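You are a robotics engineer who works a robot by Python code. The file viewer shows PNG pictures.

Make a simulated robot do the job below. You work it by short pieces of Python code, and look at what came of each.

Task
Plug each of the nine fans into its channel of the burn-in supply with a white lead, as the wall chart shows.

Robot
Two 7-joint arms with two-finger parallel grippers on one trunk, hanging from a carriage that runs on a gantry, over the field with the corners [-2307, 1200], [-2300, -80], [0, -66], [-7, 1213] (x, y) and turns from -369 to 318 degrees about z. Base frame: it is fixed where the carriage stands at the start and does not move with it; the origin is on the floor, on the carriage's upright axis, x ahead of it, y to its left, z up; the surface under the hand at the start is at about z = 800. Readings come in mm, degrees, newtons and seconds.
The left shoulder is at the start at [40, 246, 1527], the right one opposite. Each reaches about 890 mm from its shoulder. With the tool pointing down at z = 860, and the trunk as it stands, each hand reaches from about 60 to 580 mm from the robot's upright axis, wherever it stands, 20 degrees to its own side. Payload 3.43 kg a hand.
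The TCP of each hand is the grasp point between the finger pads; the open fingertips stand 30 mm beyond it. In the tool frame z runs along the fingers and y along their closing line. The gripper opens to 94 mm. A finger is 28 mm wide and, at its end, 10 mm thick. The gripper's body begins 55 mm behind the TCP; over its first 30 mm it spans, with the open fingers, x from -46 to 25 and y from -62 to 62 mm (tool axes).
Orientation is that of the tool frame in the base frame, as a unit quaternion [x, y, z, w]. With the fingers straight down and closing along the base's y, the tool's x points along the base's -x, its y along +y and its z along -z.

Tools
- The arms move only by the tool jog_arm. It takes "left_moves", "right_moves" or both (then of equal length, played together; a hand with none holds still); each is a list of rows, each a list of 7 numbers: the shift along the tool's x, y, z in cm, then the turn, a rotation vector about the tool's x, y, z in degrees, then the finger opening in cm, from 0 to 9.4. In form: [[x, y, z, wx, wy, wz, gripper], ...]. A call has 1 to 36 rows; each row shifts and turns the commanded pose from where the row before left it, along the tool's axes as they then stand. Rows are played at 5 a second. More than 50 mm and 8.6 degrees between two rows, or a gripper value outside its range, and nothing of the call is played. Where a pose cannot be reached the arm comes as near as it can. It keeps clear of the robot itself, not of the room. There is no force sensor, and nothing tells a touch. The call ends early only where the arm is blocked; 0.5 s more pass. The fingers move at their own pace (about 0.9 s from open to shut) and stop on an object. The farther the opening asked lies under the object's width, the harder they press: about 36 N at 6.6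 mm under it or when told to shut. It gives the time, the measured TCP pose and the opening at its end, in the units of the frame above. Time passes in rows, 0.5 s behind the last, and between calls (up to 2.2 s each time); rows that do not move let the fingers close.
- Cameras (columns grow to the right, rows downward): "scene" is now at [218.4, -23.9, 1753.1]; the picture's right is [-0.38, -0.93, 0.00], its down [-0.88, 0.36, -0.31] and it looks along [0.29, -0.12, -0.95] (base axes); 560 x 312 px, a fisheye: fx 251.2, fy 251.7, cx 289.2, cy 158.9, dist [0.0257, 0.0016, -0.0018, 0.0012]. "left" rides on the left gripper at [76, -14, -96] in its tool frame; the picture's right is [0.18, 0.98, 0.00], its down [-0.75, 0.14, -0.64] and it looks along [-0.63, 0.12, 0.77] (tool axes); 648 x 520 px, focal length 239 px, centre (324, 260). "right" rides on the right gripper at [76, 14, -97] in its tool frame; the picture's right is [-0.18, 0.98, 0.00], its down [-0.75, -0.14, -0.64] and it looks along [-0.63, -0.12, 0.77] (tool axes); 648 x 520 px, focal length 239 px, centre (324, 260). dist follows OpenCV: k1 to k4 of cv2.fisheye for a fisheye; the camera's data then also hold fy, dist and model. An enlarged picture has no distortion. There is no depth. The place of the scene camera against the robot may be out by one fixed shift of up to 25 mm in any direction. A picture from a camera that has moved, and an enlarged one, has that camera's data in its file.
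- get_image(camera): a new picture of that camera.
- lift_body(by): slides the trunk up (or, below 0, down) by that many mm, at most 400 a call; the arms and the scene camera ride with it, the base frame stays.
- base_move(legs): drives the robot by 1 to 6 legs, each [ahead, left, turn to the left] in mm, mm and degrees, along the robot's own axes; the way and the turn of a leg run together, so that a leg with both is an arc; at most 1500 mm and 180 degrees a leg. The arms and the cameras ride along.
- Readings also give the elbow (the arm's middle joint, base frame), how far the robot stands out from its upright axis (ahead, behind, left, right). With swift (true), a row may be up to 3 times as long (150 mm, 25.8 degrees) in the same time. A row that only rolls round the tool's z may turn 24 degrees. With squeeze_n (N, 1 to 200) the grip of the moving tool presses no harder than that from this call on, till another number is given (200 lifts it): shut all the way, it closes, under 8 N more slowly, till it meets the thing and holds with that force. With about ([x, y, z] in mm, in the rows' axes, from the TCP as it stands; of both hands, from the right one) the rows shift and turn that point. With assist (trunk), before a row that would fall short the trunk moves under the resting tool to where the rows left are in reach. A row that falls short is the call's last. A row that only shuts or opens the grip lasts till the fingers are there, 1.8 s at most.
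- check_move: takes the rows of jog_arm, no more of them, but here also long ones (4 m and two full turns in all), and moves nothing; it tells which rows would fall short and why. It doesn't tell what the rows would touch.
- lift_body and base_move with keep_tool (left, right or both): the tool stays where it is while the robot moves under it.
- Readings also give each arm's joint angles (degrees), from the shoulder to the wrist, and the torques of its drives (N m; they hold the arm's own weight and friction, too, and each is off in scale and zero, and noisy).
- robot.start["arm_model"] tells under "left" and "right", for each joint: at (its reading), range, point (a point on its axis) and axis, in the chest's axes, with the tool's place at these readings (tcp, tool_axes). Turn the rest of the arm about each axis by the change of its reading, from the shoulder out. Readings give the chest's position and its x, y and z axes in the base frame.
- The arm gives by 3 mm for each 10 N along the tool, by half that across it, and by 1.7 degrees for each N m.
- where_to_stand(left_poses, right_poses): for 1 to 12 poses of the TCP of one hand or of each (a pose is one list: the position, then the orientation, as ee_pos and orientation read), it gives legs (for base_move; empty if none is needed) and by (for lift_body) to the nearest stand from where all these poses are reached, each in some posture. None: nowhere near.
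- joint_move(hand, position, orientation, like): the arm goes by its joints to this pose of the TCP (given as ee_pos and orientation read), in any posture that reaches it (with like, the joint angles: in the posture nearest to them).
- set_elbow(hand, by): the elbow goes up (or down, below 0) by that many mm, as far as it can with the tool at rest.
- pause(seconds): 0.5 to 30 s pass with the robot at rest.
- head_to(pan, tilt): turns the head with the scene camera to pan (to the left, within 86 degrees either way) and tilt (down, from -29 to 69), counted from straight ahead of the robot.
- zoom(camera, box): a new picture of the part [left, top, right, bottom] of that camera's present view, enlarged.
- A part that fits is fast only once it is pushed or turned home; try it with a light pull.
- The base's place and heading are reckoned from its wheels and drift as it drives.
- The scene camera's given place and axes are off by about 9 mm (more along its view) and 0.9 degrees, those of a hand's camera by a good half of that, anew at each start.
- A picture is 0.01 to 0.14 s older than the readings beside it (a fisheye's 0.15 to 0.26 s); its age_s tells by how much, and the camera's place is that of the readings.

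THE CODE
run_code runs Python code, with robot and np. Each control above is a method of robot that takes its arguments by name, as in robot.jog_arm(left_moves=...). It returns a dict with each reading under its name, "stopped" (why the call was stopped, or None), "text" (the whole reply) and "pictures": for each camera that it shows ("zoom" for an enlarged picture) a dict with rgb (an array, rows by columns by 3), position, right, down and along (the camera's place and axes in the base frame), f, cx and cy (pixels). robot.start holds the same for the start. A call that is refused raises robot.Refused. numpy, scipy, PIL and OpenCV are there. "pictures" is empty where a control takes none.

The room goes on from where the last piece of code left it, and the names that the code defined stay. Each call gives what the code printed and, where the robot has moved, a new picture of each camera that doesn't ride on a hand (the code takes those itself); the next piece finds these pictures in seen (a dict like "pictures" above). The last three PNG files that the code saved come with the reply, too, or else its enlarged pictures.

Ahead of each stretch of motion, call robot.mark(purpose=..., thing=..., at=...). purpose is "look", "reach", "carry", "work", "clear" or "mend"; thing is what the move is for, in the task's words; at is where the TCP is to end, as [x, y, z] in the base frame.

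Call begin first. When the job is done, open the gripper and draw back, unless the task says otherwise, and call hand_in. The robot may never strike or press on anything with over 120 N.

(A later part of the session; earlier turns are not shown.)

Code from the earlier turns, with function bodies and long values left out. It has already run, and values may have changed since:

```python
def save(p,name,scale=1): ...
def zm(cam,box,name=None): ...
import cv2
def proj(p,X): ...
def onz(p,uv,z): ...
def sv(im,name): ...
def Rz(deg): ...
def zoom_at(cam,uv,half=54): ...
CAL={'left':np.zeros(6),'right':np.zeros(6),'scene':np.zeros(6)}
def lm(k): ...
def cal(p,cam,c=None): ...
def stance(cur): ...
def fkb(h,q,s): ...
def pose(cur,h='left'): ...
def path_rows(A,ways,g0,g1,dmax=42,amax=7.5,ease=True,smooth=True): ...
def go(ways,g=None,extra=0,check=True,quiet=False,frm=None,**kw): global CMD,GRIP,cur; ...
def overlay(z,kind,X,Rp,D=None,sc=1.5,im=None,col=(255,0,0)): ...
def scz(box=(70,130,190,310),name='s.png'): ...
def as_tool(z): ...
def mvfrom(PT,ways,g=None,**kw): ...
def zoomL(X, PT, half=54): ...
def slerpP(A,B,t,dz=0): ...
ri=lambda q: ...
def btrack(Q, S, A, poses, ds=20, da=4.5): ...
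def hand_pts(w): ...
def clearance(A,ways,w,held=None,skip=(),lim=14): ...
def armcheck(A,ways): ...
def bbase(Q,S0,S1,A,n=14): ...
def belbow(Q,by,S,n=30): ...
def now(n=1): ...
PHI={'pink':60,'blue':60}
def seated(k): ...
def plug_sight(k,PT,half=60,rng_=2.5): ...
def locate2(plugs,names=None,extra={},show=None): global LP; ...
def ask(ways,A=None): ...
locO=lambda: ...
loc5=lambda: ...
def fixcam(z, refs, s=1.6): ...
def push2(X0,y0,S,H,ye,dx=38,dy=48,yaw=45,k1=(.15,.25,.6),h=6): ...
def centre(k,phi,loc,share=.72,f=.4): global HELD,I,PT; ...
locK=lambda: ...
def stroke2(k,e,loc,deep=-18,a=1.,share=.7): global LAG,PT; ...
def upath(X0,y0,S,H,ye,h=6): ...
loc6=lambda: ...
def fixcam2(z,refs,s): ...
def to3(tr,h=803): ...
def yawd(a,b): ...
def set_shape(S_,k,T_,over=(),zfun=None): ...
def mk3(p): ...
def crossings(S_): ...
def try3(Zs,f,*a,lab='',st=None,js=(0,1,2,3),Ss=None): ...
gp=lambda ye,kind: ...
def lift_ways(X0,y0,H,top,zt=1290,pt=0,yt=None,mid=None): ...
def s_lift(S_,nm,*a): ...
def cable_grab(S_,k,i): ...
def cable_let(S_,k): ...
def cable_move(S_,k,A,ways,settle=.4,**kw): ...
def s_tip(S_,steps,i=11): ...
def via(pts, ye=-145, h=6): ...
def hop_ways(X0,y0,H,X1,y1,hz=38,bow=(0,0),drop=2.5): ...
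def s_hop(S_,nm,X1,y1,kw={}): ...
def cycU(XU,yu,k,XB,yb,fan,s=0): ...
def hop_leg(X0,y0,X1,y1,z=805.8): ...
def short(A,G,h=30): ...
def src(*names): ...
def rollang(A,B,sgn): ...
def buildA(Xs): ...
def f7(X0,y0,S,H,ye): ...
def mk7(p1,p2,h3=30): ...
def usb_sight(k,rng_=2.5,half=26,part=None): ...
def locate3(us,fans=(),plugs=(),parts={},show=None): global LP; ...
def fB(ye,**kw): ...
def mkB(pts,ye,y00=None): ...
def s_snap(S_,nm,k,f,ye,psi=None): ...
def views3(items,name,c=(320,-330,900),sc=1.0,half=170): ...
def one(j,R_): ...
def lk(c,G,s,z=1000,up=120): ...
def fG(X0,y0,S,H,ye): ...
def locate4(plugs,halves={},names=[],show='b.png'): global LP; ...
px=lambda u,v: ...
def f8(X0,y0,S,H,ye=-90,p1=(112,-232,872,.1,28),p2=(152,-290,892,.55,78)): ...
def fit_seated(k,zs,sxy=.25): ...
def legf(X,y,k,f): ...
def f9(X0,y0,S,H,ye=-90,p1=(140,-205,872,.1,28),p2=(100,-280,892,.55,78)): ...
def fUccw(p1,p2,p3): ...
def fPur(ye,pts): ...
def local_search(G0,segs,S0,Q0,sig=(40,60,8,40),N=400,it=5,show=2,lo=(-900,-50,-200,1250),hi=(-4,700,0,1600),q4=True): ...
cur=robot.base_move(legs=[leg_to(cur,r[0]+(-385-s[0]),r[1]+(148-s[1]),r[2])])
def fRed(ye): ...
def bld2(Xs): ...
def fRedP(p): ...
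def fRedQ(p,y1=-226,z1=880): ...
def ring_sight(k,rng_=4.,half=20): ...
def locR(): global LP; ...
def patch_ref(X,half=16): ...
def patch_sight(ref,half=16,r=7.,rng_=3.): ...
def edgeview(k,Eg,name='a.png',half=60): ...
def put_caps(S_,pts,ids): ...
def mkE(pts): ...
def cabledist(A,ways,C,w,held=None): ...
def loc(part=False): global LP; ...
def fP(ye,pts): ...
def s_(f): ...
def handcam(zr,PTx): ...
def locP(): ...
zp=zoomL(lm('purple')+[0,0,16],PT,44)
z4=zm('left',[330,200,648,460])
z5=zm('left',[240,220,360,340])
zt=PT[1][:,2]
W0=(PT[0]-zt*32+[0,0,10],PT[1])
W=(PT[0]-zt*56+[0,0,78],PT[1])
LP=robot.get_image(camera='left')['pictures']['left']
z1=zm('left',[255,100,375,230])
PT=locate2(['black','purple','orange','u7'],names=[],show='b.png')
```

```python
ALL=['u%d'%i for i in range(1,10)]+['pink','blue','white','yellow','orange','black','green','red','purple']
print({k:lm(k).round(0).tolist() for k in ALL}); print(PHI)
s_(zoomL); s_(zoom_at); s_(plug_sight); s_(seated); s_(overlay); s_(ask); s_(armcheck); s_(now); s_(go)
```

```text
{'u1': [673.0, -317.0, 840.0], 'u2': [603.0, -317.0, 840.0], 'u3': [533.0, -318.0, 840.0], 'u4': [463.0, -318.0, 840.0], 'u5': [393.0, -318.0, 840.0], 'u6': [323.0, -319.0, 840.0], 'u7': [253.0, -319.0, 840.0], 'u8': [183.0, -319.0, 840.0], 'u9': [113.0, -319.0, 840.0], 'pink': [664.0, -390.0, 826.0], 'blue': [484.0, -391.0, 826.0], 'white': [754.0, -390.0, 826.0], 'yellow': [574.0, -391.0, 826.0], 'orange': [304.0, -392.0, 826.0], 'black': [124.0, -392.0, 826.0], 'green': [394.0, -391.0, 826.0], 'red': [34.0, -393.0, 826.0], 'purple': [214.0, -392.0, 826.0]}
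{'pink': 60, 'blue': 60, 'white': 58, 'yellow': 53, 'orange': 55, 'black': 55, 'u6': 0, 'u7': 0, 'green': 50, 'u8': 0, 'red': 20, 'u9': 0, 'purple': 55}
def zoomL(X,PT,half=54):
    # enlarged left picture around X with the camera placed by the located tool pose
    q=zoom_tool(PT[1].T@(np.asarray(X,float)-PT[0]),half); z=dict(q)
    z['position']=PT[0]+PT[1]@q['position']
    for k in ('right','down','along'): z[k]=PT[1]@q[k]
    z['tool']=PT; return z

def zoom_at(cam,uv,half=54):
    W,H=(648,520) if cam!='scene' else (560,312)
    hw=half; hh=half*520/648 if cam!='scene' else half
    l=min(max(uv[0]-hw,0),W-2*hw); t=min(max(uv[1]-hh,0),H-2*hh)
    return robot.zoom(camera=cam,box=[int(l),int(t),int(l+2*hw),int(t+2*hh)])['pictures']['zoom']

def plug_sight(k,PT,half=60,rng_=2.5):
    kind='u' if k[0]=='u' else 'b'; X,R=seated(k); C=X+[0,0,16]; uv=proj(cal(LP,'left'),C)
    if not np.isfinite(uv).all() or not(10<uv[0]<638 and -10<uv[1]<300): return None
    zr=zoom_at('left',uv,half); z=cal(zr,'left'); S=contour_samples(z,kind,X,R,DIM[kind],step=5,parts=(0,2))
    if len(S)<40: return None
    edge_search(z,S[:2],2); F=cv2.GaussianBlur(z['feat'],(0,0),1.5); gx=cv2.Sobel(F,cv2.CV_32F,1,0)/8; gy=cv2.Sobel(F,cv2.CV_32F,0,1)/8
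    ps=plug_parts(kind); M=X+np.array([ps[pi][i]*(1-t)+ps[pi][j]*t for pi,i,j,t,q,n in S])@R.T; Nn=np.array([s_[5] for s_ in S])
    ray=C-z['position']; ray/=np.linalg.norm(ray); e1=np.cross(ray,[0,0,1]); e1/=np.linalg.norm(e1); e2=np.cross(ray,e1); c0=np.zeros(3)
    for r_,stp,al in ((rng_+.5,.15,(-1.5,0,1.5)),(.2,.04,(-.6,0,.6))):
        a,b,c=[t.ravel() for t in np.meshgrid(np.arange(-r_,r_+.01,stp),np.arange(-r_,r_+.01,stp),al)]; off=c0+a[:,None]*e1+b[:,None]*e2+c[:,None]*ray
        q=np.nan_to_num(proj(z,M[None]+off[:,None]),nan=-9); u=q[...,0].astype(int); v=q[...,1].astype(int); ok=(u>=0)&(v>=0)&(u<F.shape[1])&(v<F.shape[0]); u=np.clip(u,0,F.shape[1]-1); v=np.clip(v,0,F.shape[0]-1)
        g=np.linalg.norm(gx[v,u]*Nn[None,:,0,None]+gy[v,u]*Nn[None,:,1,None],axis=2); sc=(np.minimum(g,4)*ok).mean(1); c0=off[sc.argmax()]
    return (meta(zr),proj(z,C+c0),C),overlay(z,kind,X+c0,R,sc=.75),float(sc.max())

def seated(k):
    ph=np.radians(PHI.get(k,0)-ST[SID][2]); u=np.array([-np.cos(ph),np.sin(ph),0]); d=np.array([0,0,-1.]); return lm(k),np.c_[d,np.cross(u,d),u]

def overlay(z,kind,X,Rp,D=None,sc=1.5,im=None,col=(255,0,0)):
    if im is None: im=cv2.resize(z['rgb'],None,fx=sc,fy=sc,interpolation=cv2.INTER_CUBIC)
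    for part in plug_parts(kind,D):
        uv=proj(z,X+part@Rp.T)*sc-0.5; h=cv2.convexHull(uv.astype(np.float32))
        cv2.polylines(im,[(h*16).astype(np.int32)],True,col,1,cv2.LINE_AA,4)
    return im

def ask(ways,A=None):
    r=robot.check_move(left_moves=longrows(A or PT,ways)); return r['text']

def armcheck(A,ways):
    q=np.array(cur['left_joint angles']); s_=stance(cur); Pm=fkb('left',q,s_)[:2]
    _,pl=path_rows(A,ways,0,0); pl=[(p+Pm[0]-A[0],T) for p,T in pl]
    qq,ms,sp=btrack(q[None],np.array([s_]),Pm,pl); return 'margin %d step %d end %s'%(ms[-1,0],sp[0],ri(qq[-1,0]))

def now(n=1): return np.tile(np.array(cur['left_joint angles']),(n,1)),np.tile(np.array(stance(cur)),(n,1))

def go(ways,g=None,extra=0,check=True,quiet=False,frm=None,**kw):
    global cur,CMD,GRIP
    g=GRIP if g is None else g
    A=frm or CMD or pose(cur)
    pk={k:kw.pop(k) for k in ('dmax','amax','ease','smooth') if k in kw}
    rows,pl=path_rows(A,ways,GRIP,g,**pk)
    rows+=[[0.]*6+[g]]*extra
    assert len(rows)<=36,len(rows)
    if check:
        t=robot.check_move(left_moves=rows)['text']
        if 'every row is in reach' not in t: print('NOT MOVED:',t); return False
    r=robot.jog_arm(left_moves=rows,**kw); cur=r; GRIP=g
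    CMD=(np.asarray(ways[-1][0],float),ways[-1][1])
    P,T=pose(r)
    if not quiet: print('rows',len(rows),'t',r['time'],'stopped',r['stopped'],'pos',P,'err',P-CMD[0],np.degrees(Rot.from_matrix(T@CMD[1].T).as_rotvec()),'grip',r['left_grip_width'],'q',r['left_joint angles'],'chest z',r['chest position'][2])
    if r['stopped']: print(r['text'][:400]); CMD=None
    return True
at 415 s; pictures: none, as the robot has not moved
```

```python
def toolpose(P,phi,tilt):
    ph=np.radians(phi); b=np.array([-np.cos(ph),np.sin(ph),0]); t=np.radians(tilt)
    z=-b*np.sin(t)+np.array([0,0,-np.cos(t)]); x=b*np.cos(t)+np.array([0,0,-np.sin(t)])
    return np.array(P,float),np.c_[x,np.cross(z,x),z]
print(PT[1].round(2)); print(toolpose(PT[0],55,34)[1].round(2))
qt=as_tool(LP)
def camat(P):
    z=dict(qt); z['position']=P[0]+P[1]@qt['position']
    for k in ('right','down','along'): z[k]=P[1]@qt[k]
    return z
res=[]
Xs=np.array([lm(k)+[0,0,12] for k in ALL])
for x in (180,240,300,360):
  for y in (-200,-150,-100):
    for z_ in (960,1000,1040):
      for phi in (55,70,85):
        for tilt in (30,42):
            P=toolpose((x,y,z_),phi,tilt); uv=proj(camat(P),Xs)
            vis=(uv[:,0]>12)&(uv[:,0]<636)&(uv[:,1]>12)&(uv[:,1]<270)&~((uv[:,1]>175)&(((uv[:,0]>150)&(uv[:,0]<250))|((uv[:,0]>380)&(uv[:,0]<470))))
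            res.append((int(vis.sum()),x,y,z_,phi,tilt))
res.sort(reverse=True)
for r in res[:24]:
    P=toolpose(r[1:4],r[4],r[5]); print(r,armcheck(PT,[((PT[0]+P[0])/2+[0,10,15],slerpP(PT,P,.5)[1]),P]))
print(stance(cur),cur['right_ee_pos'],cur['right_grip_width'])
```

```text
[[-0.47  0.82  0.33]
 [ 0.68  0.57 -0.46]
 [-0.57  0.01 -0.82]]
[[-0.48  0.82  0.32]
 [ 0.68  0.57 -0.46]
 [-0.56  0.   -0.83]]
(18, 360, -200, 1040, 85, 42) margin -2 step 32 end [-7, 94, -115, 129, 85, -37, -173]
(18, 300, -200, 1040, 85, 42) margin -2 step 51 end [-3, 87, -113, 136, 85, -45, -173]
(18, 240, -200, 1040, 85, 42) margin -2 step 346 end [-67, 124, 148, 116, 85, 116, 173]
(18, 180, -200, 1040, 85, 42) margin -2 step 65 end [54, -13, -148, 145, -85, -52, 8]
(17, 300, -200, 1000, 85, 42) margin -2 step 46 end [12, 81, -127, 128, 85, -48, -173]
(17, 240, -150, 1040, 85, 42) margin -2 step 180 end [38, 28, -148, 145, 53, -22, 128]
(16, 360, -150, 1040, 85, 42) margin -2 step 39 end [-8, 79, -124, 132, 85, -40, -173]
(16, 300, -100, 1040, 55, 30) margin -2 step 214 end [4, 12, -71, 145, -85, -10, 173]
(16, 300, -150, 1040, 85, 42) margin -2 step 138 end [-67, 49, 8, 137, -85, -116, -115]
(16, 240, -200, 1000, 85, 42) margin -2 step 76 end [-67, 137, -2, 136, -30, -95, -141]
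(16, 180, -150, 1040, 85, 42) margin -2 step 28 end [27, -24, -148, 145, -85, -58, 23]
(15, 360, -200, 1040, 85, 30) margin -2 step 18 end [-6, 108, -109, 133, 57, -33, -173]
(15, 360, -200, 1000, 85, 42) margin -2 step 31 end [3, 88, -123, 122, 85, -40, -173]
(15, 360, -200, 1000, 85, 30) margin -2 step 17 end [0, 101, -111, 127, 55, -36, -173]
(15, 300, -100, 1040, 55, 42) margin -2 step 21 end [36, -9, -148, 145, -85, -46, 20]
(15, 240, -100, 1000, 55, 42) margin -2 step 14 end [53, -4, -148, 137, -85, -38, -11]
(15, 240, -200, 1040, 85, 30) margin -2 step 28 end [19, 100, -118, 144, 56, -53, -173]
(15, 240, -200, 960, 85, 42) margin -2 step 73 end [34, 48, -148, 122, 85, -73, -173]
(15, 180, -200, 1040, 85, 30) margin -2 step 346 end [-67, -24, 93, 145, -19, -106, 173]
(15, 180, -200, 1040, 70, 42) margin -2 step 24 end [68, 13, -148, 145, -85, -49, -25]
(15, 180, -200, 1000, 85, 42) margin -2 step 98 end [64, -1, -148, 133, -85, -29, -46]
(15, 180, -200, 1000, 85, 30) margin -2 step 42 end [37, 81, -133, 139, 71, -66, -173]
(14, 360, -100, 1040, 85, 42) margin -2 step 346 end [171, 93, 148, 145, 50, -115, -110]
(14, 360, -100, 1040, 55, 42) margin -2 step 74 end [30, 4, -148, 145, -85, -54, 0]
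(-13.0, 194.1, np.float64(-131.217187500087), 1441.5) [-336.1, 184.6, 944.5] 93.8
at 415 s; pictures: none, as the robot has not moved
```

```python
def evalP(P):
    q=np.array(cur['left_joint angles']); s0=stance(cur); Pm=fkb('left',q,s0)[:2]
    _,pl=path_rows(PT,[P],0,0); pl=[(p+Pm[0]-PT[0],T) for p,T in pl]
    qq,ms,sp=btrack(q[None],np.array([s0]),Pm,pl); return float(ms[-1,0]),float(sp[0]),ri(qq[-1,0])
res=[]
for x in (60,120,180,240,300,360):
  for y in (-260,-210,-160):
    for z_ in (985,1015):
      for phi in (35,55,70):
        for tilt in (15,25,36):
            P=toolpose((x,y,z_),phi,tilt); uv=proj(camat(P),Xs)
            vis=(uv[:,0]>12)&(uv[:,0]<636)&(uv[:,1]>12)&(uv[:,1]<290)
            res.append((int(vis.sum()),x,y,z_,phi,tilt))
res.sort(reverse=True); import time; t0=time.time(); out=[]
for r in res:
    if time.time()-t0>50: break
    m,sp,qe=evalP(toolpose(r[1:4],r[4],r[5]))
    if m>2 and sp<12: out.append((r,round(m),round(sp),qe))
print(len(out),r)
for o in out[:30]: print(o)
```

```text
74 (6, 60, -160, 985, 55, 15)
((18, 240, -160, 985, 70, 36), 8, 6, [56, 73, -136, 136, -59, -91, -140])
((18, 180, -210, 1015, 70, 25), 3, 4, [65, 86, -120, 141, -61, -65, -159])
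((18, 180, -260, 1015, 55, 25), 9, 3, [69, 82, -115, 134, -75, -52, -138])
((18, 180, -260, 985, 70, 36), 13, 3, [63, 75, -122, 130, -66, -74, -149])
((18, 120, -260, 1015, 70, 25), 6, 3, [70, 72, -114, 134, -78, -55, -142])
((17, 240, -210, 1015, 55, 25), 4, 7, [63, 98, -121, 140, -51, -62, -163])
((17, 120, -260, 985, 70, 25), 13, 2, [67, 71, -116, 129, -69, -57, -149])
((16, 240, -210, 985, 55, 25), 2, 9, [60, 94, -124, 135, -39, -63, -170])
((16, 240, -260, 1015, 55, 25), 6, 5, [67, 99, -118, 134, -54, -54, -166])
((16, 240, -260, 985, 55, 36), 13, 2, [62, 81, -122, 129, -67, -69, -139])
((16, 180, -260, 985, 55, 25), 13, 2, [66, 79, -117, 129, -67, -55, -143])
((15, 240, -210, 1015, 35, 25), 5, 5, [66, 87, -118, 137, -78, -52, -117])
((15, 240, -260, 1015, 55, 36), 4, 3, [65, 83, -120, 133, -80, -67, -130])
((15, 240, -260, 1015, 35, 25), 9, 4, [69, 90, -115, 131, -74, -46, -129])
((15, 180, -210, 985, 55, 25), 7, 3, [63, 73, -119, 134, -77, -60, -125])
((15, 120, -260, 985, 55, 25), 3, 4, [67, 65, -114, 127, -81, -50, -124])
((14, 300, -160, 1015, 35, 25), 3, 8, [59, 105, -125, 141, -46, -61, -151])
((14, 300, -210, 1015, 35, 25), 8, 4, [64, 105, -121, 136, -55, -54, -149])
((14, 300, -210, 985, 35, 36), 5, 4, [58, 81, -123, 129, -79, -63, -109])
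((14, 300, -210, 985, 35, 25), 13, 5, [61, 100, -123, 131, -46, -55, -152])
((14, 300, -260, 1015, 35, 25), 13, 4, [68, 104, -117, 130, -59, -47, -151])
((14, 300, -260, 985, 35, 25), 13, 3, [64, 99, -120, 126, -51, -48, -153])
((14, 240, -260, 985, 35, 25), 12, 4, [66, 87, -117, 127, -67, -48, -132])
((14, 180, -260, 985, 35, 25), 5, 7, [67, 74, -114, 126, -79, -44, -114])
((14, 120, -260, 1015, 70, 15), 11, 2, [72, 81, -112, 133, -66, -42, -161])
((13, 300, -160, 985, 35, 25), 8, 8, [55, 99, -128, 136, -37, -62, -154])
((13, 240, -160, 985, 35, 25), 5, 5, [58, 77, -122, 136, -77, -60, -104])
((13, 240, -210, 985, 35, 25), 10, 4, [62, 84, -119, 132, -70, -54, -121])
((13, 180, -260, 1015, 55, 15), 11, 3, [71, 91, -113, 133, -63, -41, -157])
((13, 120, -210, 1015, 70, 15), 5, 3, [69, 77, -114, 139, -70, -49, -149])
at 415 s; pictures: none, as the robot has not moved
```

```python
E=toolpose((238,-170,990),69,35); M=((PT[0]+E[0])/2+[0,0,8],slerpP(PT,E,.5)[1])
print(armcheck(PT,[M,E])); t_=ask([M,E]); print(t_[:200]); print(clearance(PT,[M,E],94))
if 'every row is in reach' in t_:
    robot.mark(purpose='clear',thing='draw the open hand back from the fans and leads',at=E[0].round(1).tolist())
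    mvfrom(PT,[M,E],g=9.4)
    LP=robot.get_image(camera='left')['pictures']['left']; save(LP,'l0.png',2)
    z3=scz((60,200,200,312))
```

```text
margin 3 step 10 end [65, 73, -143, 137, -59, -87, -139]
every row is in reach
{}
t 416.9 stop None read [238.2, -169.0, 988.6] grip 94.1 q [57, 74, -134, 137, -65, -88, -136] chest 1441.1
at 417 s; pictures: scene, l0.png, s.png
```

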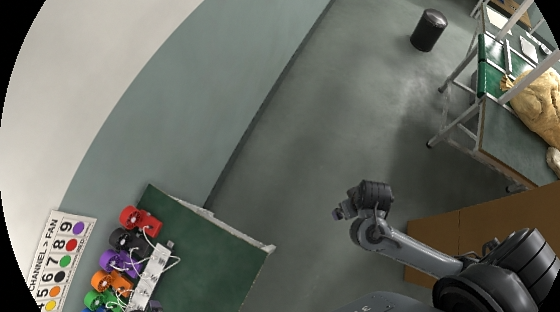

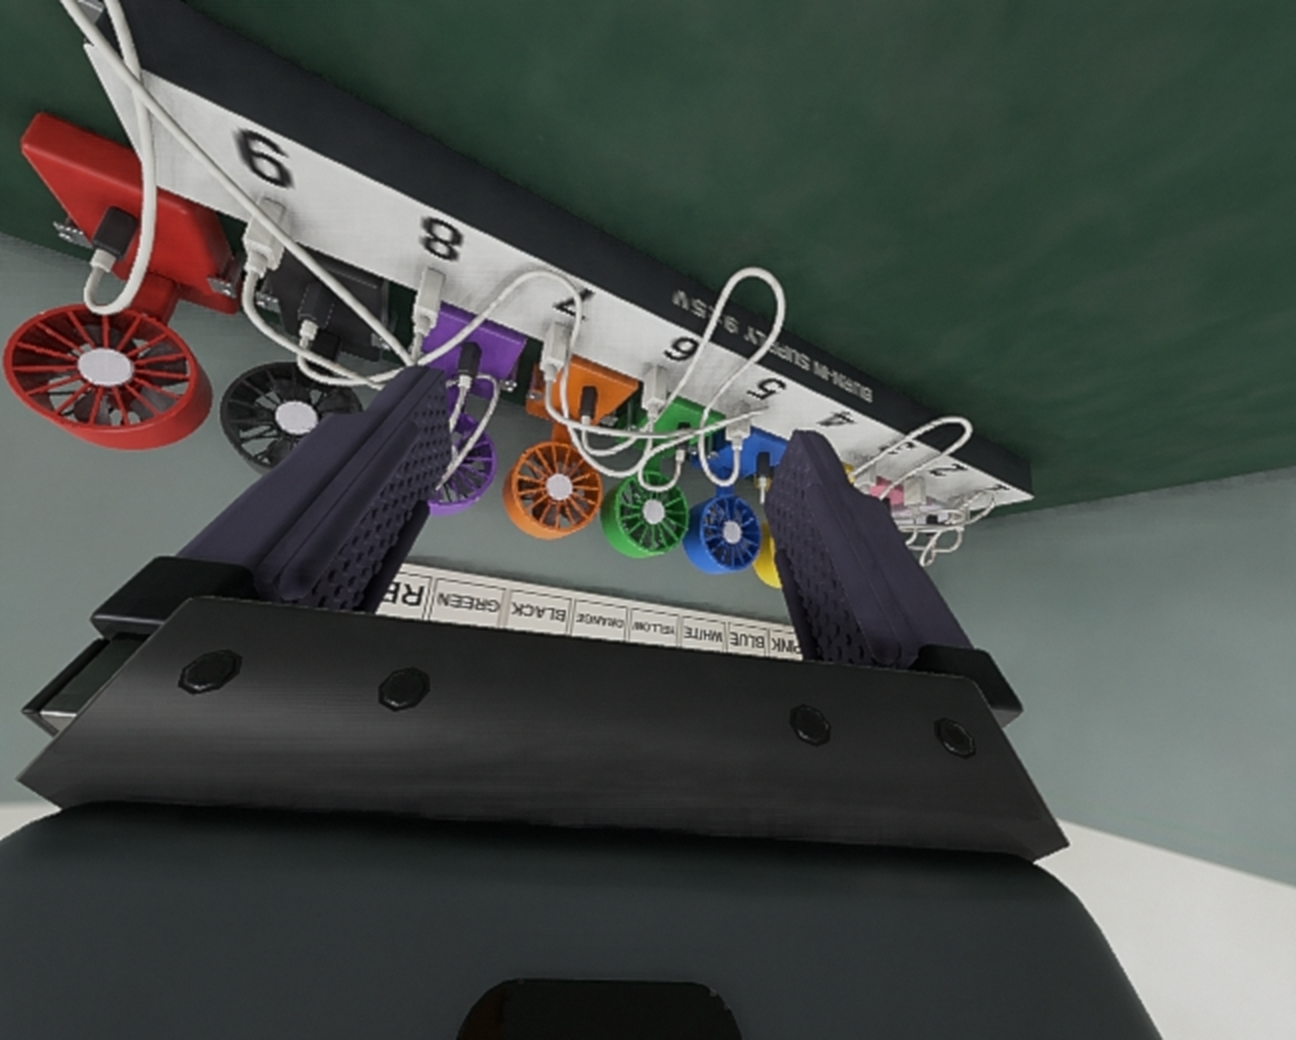

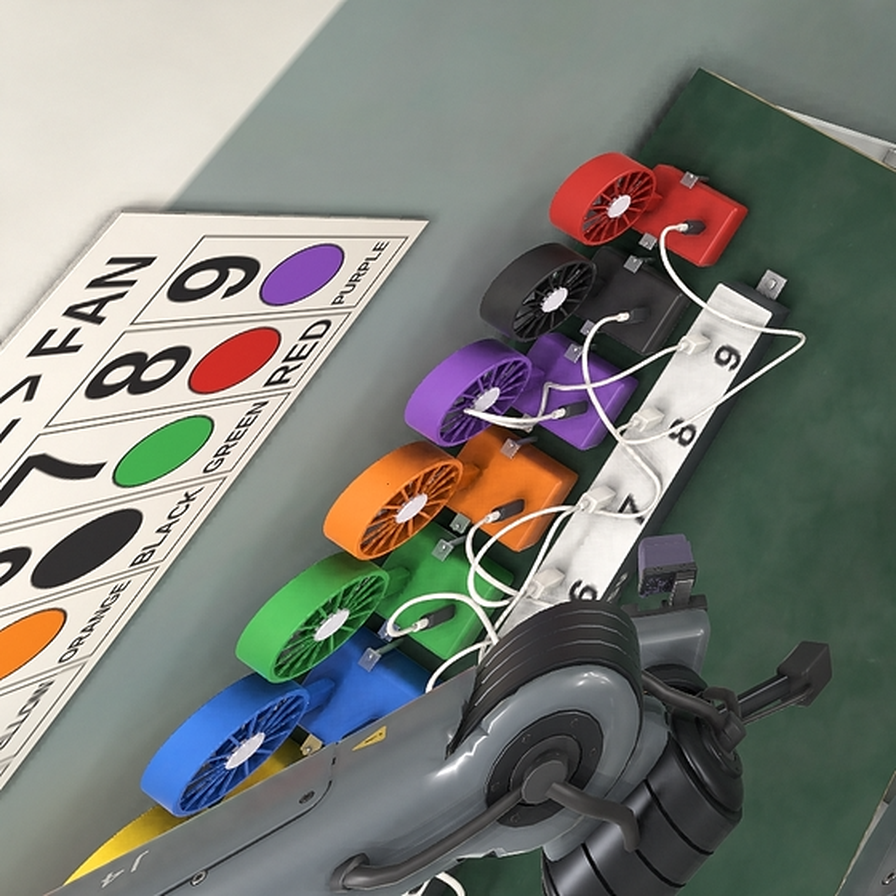

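```python
PT=locate2(['red','u8','purple','orange','u6','blue'],names=[],show=None); print(PT[0],pose(cur)[0])
def tile(k,half=20):
    kind='u' if k[0]=='u' else 'b'; X,R=seated(k)
    d=np.linalg.norm(X-np.array(LP['position'])); 
    z=zoomL(X+[0,0,14],PT,54); z['rgb']=np.clip((z['rgb']/255.)**.7*255,0,255).astype(np.uint8)
    uv=proj(z,X+[0,0,14]); s=np.linalg.norm(proj(z,X+[0,0,30])-proj(z,X))/30
    sc=float(np.clip(7.5/s,1,4)); im=overlay(z,kind,X,R,sc=sc); raw=cv2.resize(z['rgb'],None,fx=sc,fy=sc,interpolation=cv2.INTER_CUBIC)
    def crop(a): return cv2.getRectSubPix(a,(240,380),tuple((uv*sc).tolist()))
    o=np.hstack([crop(im),crop(raw)])[::-1,::-1].copy(); cv2.putText(o,k,(5,22),0,.7,(255,255,0),2); return o
T1=[tile(k) for k in ['u9','u8','u7','u6','u5','u2','u1','red']]
sv(np.vstack([np.hstack(T1[:4]),np.hstack(T1[4:])]),'a.png')
T2=[tile(k) for k in ['black','purple','orange','green','blue','yellow','pink','white']]
sv(np.vstack([np.hstack(T2[:4]),np.hstack(T2[4:])]),'b.png')
```

```text
red score 3.88; u8 score 3.67; purple score 4.0; orange score 3.98; u6 score 3.48; blue score 4.0; used ['red', 'u8', 'purple', 'orange', 'u6', 'blue'] view corr [ 1.99 -0.31  1.63  0.1   0.17  0.17] max res 6.6
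[ 238.79 -169.04  987.67] [ 238.2 -169.   988.6]
at 417 s; pictures: a.png, b.png
```

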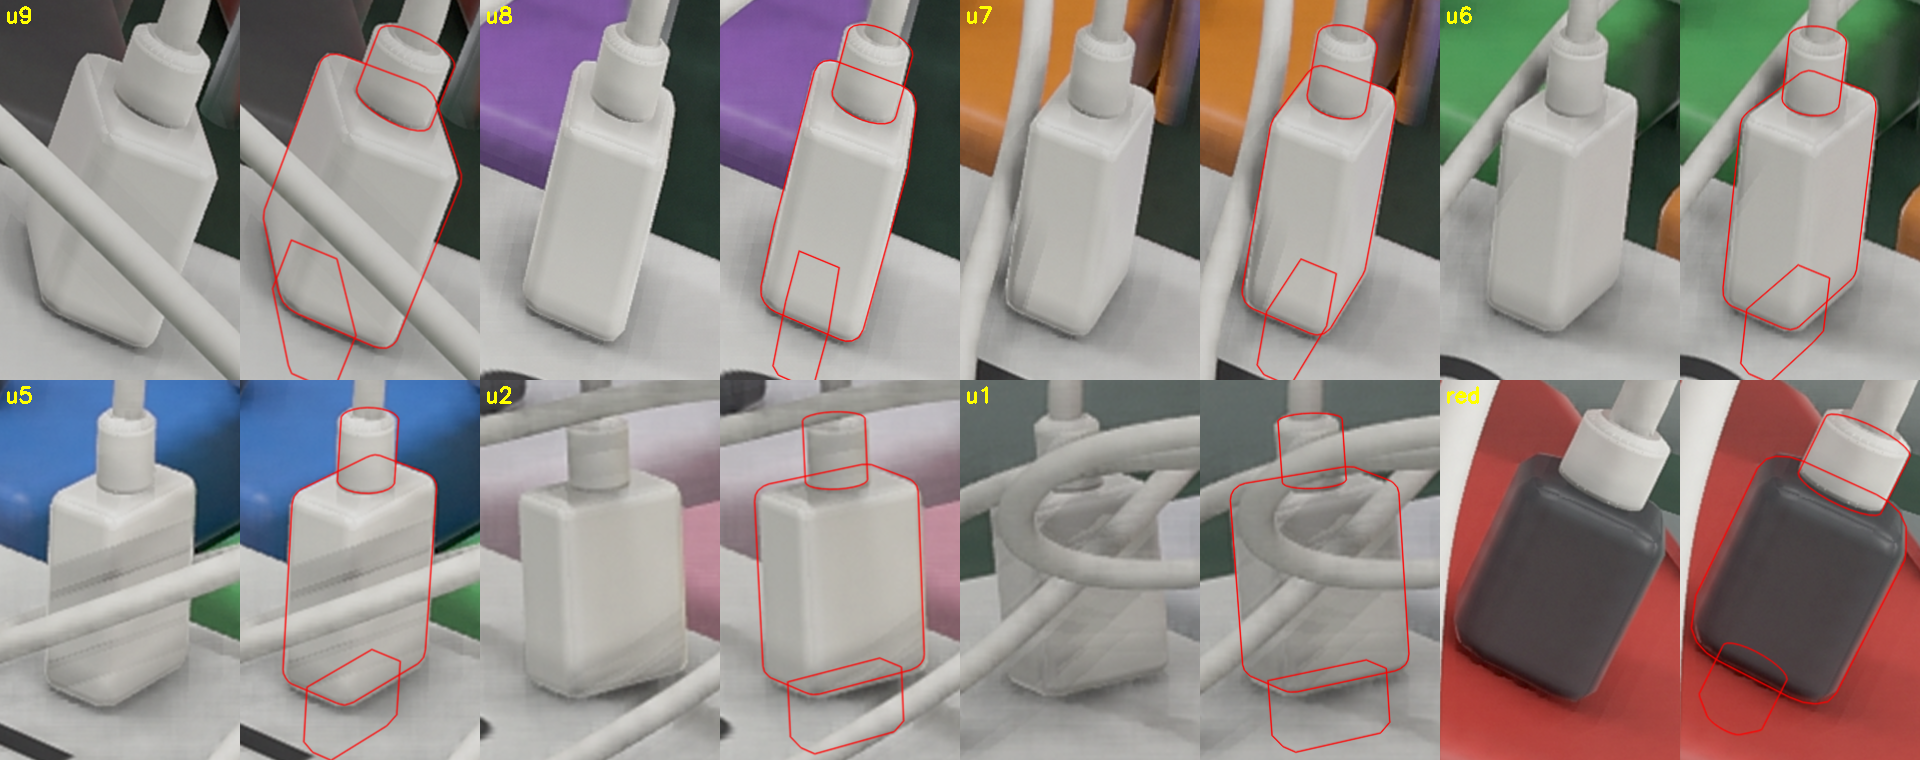

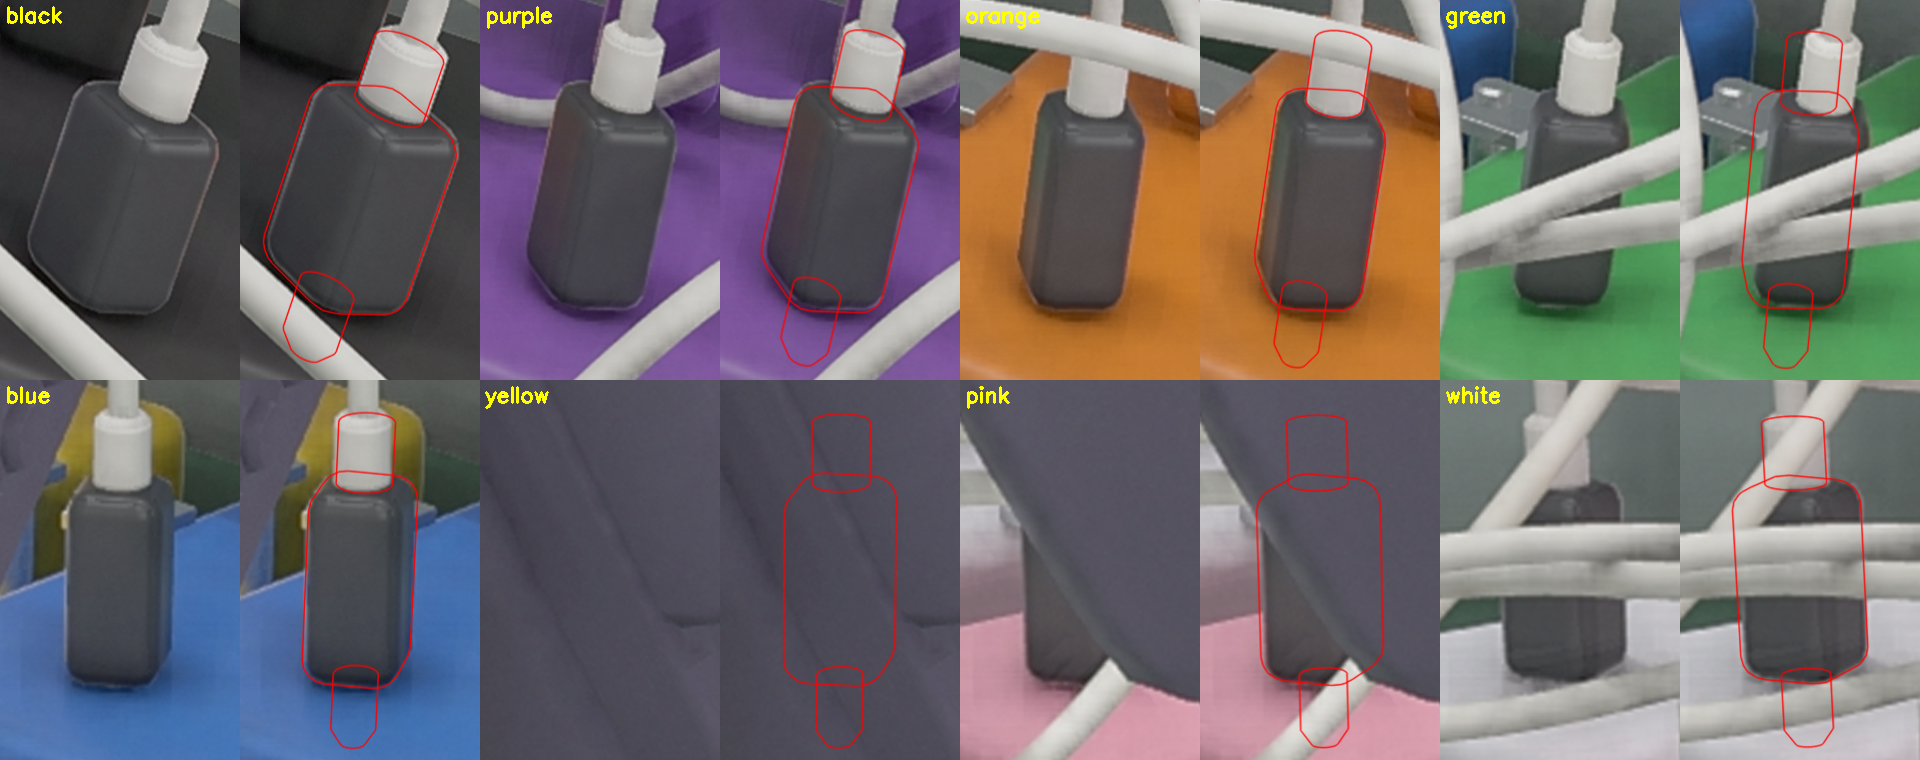

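```python
print({k:v for k,v in cur.items() if k not in('pictures','text')})
sp_=robot.get_image(camera='scene')['pictures']['scene']; print(sp_['position'],sp_['along'])
print(robot.start['pictures']['scene']['position'])
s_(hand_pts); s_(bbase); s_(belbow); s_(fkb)
```

```text
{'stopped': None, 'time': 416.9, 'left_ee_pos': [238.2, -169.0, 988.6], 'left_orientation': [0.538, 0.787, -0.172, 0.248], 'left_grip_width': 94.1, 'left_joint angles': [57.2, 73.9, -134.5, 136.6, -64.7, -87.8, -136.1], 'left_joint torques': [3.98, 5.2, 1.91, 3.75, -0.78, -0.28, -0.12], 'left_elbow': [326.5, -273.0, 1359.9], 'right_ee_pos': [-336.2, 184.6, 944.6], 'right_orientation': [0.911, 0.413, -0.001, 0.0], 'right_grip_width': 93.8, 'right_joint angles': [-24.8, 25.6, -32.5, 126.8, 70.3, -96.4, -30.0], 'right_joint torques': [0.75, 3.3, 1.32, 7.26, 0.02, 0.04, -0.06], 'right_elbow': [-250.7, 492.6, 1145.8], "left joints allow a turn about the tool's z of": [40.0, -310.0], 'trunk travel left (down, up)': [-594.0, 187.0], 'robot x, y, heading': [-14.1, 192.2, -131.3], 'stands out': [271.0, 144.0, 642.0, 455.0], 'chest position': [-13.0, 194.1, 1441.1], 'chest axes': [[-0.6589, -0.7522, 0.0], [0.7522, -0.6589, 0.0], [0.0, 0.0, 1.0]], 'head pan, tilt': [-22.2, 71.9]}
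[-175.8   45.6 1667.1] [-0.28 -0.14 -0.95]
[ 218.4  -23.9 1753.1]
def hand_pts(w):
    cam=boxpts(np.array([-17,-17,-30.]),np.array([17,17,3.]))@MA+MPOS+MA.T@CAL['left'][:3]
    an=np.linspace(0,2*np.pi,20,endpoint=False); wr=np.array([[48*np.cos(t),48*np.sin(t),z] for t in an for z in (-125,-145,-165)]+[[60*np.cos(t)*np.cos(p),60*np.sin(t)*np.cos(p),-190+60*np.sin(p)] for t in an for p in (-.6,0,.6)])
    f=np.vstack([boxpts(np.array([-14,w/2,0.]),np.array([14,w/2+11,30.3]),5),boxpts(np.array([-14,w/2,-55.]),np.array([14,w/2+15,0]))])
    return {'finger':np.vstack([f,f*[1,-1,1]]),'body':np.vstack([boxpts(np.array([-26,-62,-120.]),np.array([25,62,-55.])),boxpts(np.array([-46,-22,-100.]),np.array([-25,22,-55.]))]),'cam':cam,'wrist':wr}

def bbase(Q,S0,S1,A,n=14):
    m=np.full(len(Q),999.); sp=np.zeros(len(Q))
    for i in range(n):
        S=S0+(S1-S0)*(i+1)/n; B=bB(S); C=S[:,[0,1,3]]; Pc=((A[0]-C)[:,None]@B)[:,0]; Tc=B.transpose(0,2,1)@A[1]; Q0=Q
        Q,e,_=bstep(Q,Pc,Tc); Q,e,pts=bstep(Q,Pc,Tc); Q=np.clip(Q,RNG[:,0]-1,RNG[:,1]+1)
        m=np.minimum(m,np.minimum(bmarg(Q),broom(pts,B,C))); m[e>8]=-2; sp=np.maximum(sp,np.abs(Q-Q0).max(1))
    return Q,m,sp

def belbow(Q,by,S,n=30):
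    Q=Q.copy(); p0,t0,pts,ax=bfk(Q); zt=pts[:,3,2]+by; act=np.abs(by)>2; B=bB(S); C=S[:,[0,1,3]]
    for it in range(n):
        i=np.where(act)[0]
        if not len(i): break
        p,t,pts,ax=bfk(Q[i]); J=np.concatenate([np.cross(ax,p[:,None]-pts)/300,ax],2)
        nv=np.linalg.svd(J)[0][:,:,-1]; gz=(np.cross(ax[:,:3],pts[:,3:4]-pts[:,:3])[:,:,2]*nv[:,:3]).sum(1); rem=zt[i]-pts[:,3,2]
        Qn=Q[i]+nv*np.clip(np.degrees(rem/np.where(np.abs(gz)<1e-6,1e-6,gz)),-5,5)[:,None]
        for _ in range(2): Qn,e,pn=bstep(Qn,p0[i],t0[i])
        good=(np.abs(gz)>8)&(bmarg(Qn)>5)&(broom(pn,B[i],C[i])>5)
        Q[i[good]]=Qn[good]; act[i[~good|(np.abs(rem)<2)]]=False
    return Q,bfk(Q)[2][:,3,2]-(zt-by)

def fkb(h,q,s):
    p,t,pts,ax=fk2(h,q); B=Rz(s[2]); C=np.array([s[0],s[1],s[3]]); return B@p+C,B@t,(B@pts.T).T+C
at 417 s; pictures: none, as the robot has not moved
```

```python
s0=stance(cur); P_,T_,pts_=fkb('left',np.array(cur['left_joint angles']),s0); print(pts_.round(0))
Cc=np.array(s0[:2]); cam0=np.array(sp_['position']); rel=cam0[:2]-Cc; print(rel,np.linalg.norm(rel),np.degrees(np.arctan2(rel[1],rel[0]))-s0[2])
arm=np.vstack([a+(b-a)*np.linspace(0,1,25)[:,None] for a,b in zip(np.vstack([pts_,P_])[:-1],np.vstack([pts_,P_])[1:])])
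# head pivot from the start reading and now
print(robot.start['head pan, tilt'],robot.start['chest position'])
a0=np.array([218.4,-23.9])-np.array(robot.start['chest position'][:2]); print(a0)
for pivot in (0,):
  for pan in (-22,0,15,30,45,60,75,86):
    v=Rz(pan+22.2)[:2,:2]@(rel-pivot*np.array([np.cos(np.radians(s0[2])),np.sin(np.radians(s0[2]))])); cam=np.r_[Cc+v,cam0[2]]
    ds=[]
    for k in ('u4','u3','yellow','pink','u2','u1','white'):
        X=lm(k)+[0,0,10]; d=(X-cam)/np.linalg.norm(X-cam); w=arm-cam; ds.append(int(np.linalg.norm(w-np.outer(w@d,d),axis=1).min()))
    print(pan,cam.round(0),ds)
```

```text
[[  91.   50. 1441.]
 [ 146.    2. 1441.]
 [ 204.  -80. 1426.]
 [ 330. -273. 1360.]
 [ 165. -128. 1179.]
 [ 199.  -67. 1144.]
 [ 211.  -96. 1099.]]
[-162.8 -148.5] 220.3544644430877 -6.412925163270614
[-22.2, 71.9] [-0.5, 0.8, 1525.7]
[218.9 -24.7]
-22 [-175.   45. 1667.] [11, 12, 9, 18, 32, 51, 42]
0 [-108.   -5. 1667.] [11, 10, 8, 16, 30, 49, 39]
15 [ -53.  -23. 1667.] [2, 18, 1, 25, 38, 41, 30]
30 [   5.  -26. 1667.] [14, 34, 18, 24, 29, 11, 3]
45 [  61.  -14. 1667.] [31, 13, 14, 9, 5, 22, 31]
60 [ 112.   13. 1667.] [7, 25, 24, 46, 42, 59, 67]
75 [ 155.   51. 1667.] [47, 64, 63, 85, 81, 96, 104]
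86 [ 179.   86. 1667.] [75, 92, 90, 111, 108, 123, 131]
at 417 s; pictures: none, as the robot has not moved
```

```python
c4=cal(z4,'left',CAL['left']+np.array([1.82,0.69,0.92,-0.03,0.03,0.05]))
sc=5; zz=dict(c4); zz['rgb']=np.clip((z4['rgb']/255.)**.7*255,0,255).astype(np.uint8)
raw=cv2.resize(zz['rgb'],None,fx=sc,fy=sc,interpolation=cv2.INTER_CUBIC); im=raw.copy()
for k in ('u5','u4','u3','u2','u1','green','blue','yellow','pink','white'):
    im=overlay(zz,'u' if k[0]=='u' else 'b',*seated(k),sc=sc,im=im)
box=(slice(130*sc,300*sc),slice(190*sc,520*sc))
sv(np.vstack([raw[box][::-1,::-1],im[box][::-1,::-1]]),'a.png')
T3=[tile(k) for k in ['u4','u3']]; sv(np.hstack(T3),'b.png')
```

```text
at 417 s; pictures: a.png, b.png
```

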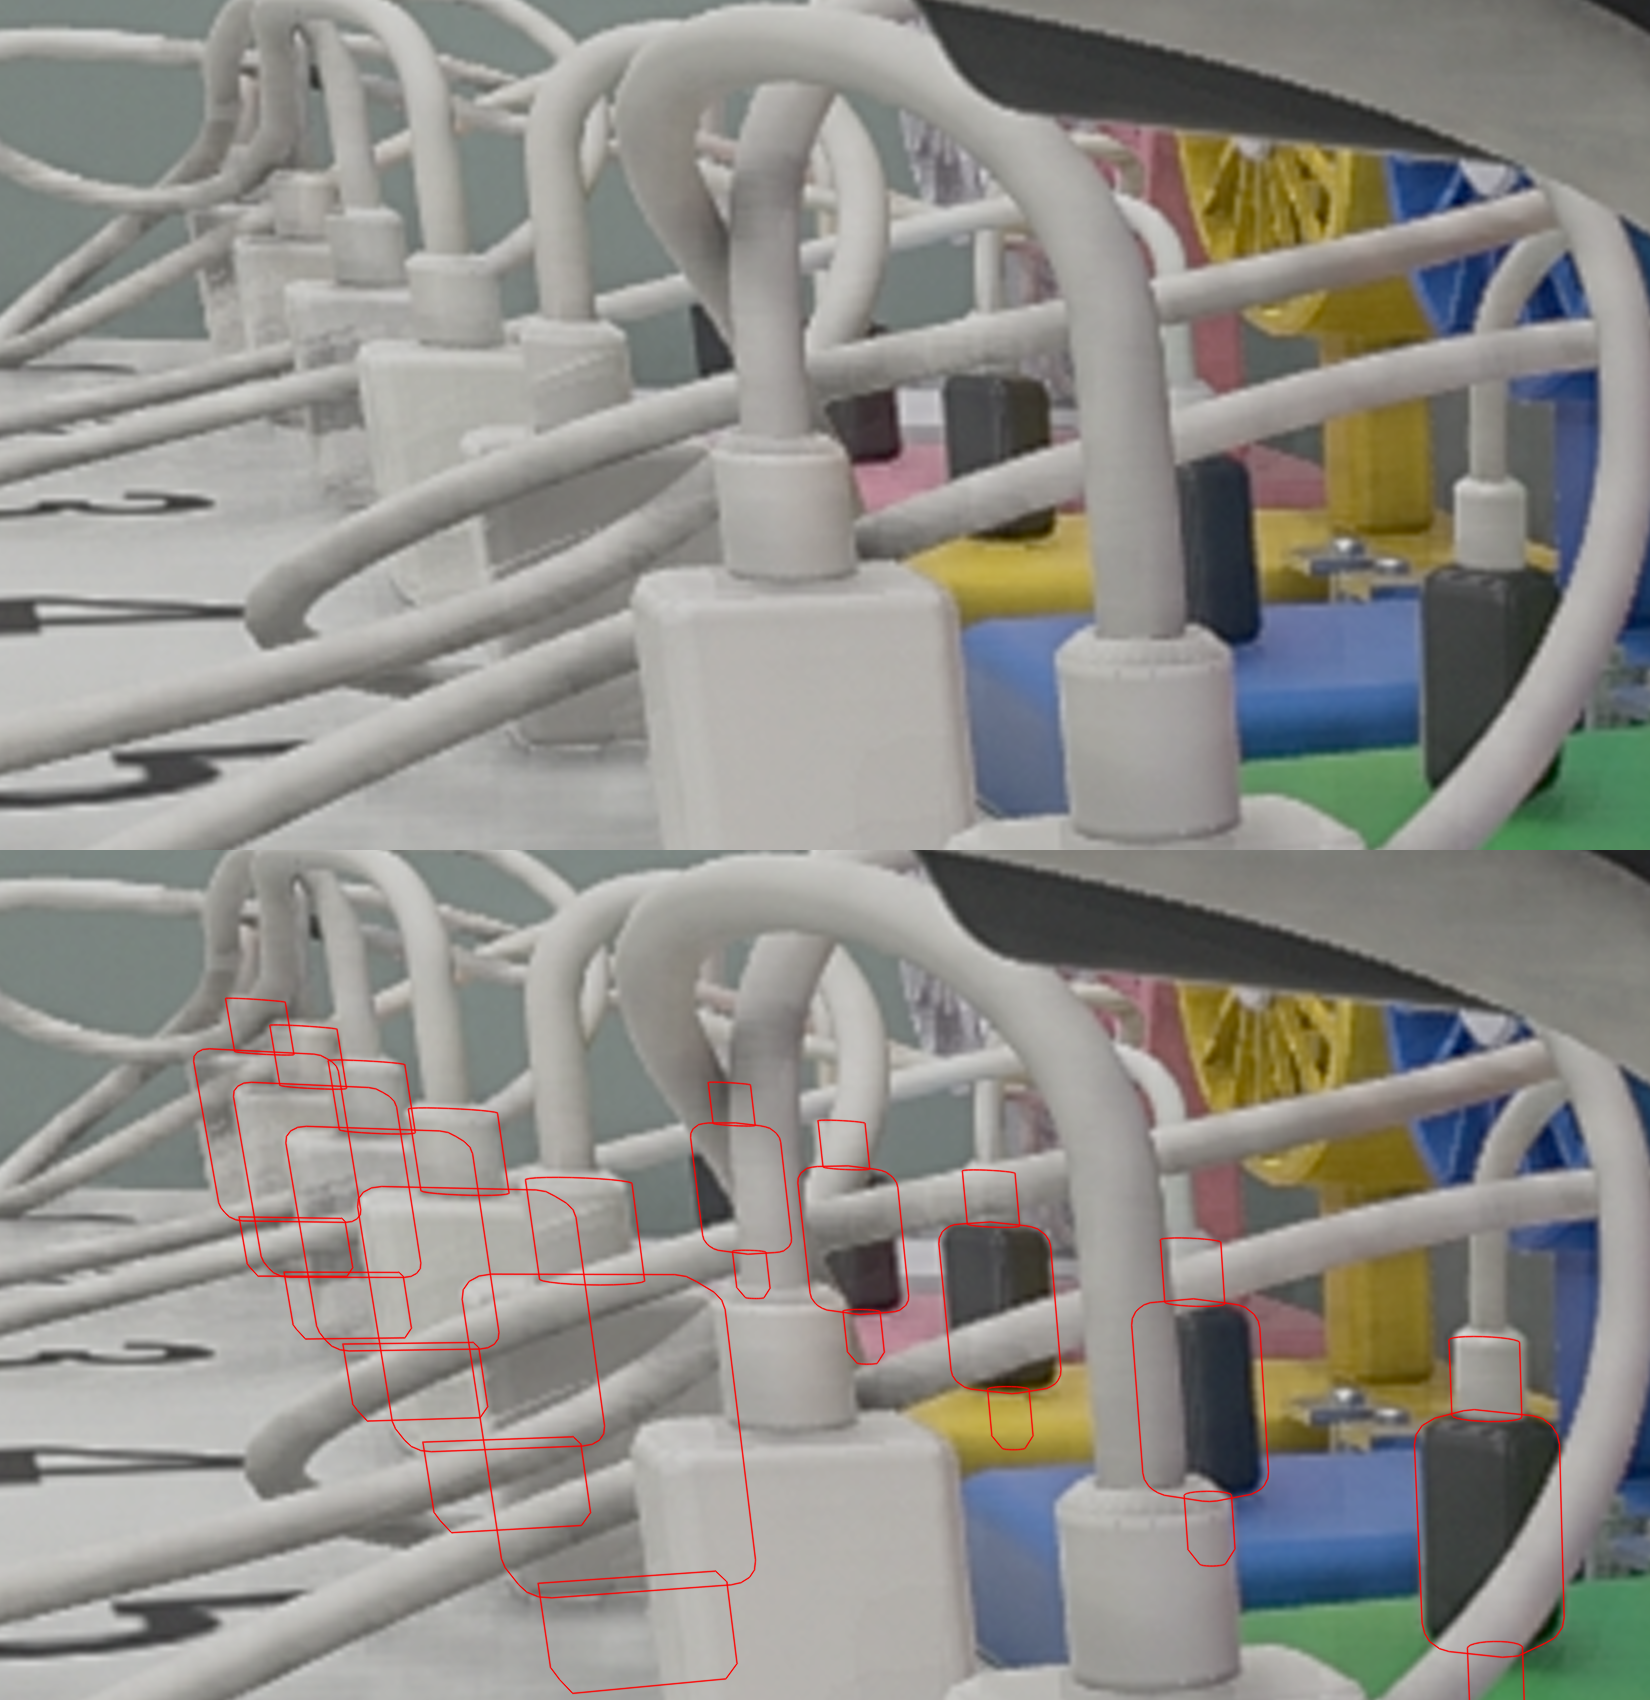

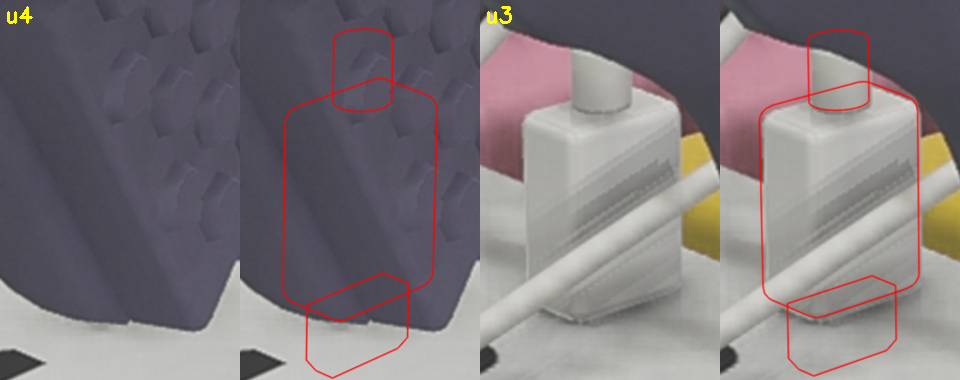

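```python
z=zm('left',[250,120,410,260]); z['rgb']=z['rgb'][::-1,::-1].copy(); save(z,'a.png',2)
z=zm('left',[400,195,520,295]); z['rgb']=z['rgb'][::-1,::-1].copy(); save(z,'b.png',2)
z=scz((100,255,165,312),'s.png')
```

```text
at 417 s; pictures: a.png, b.png, s.png
```

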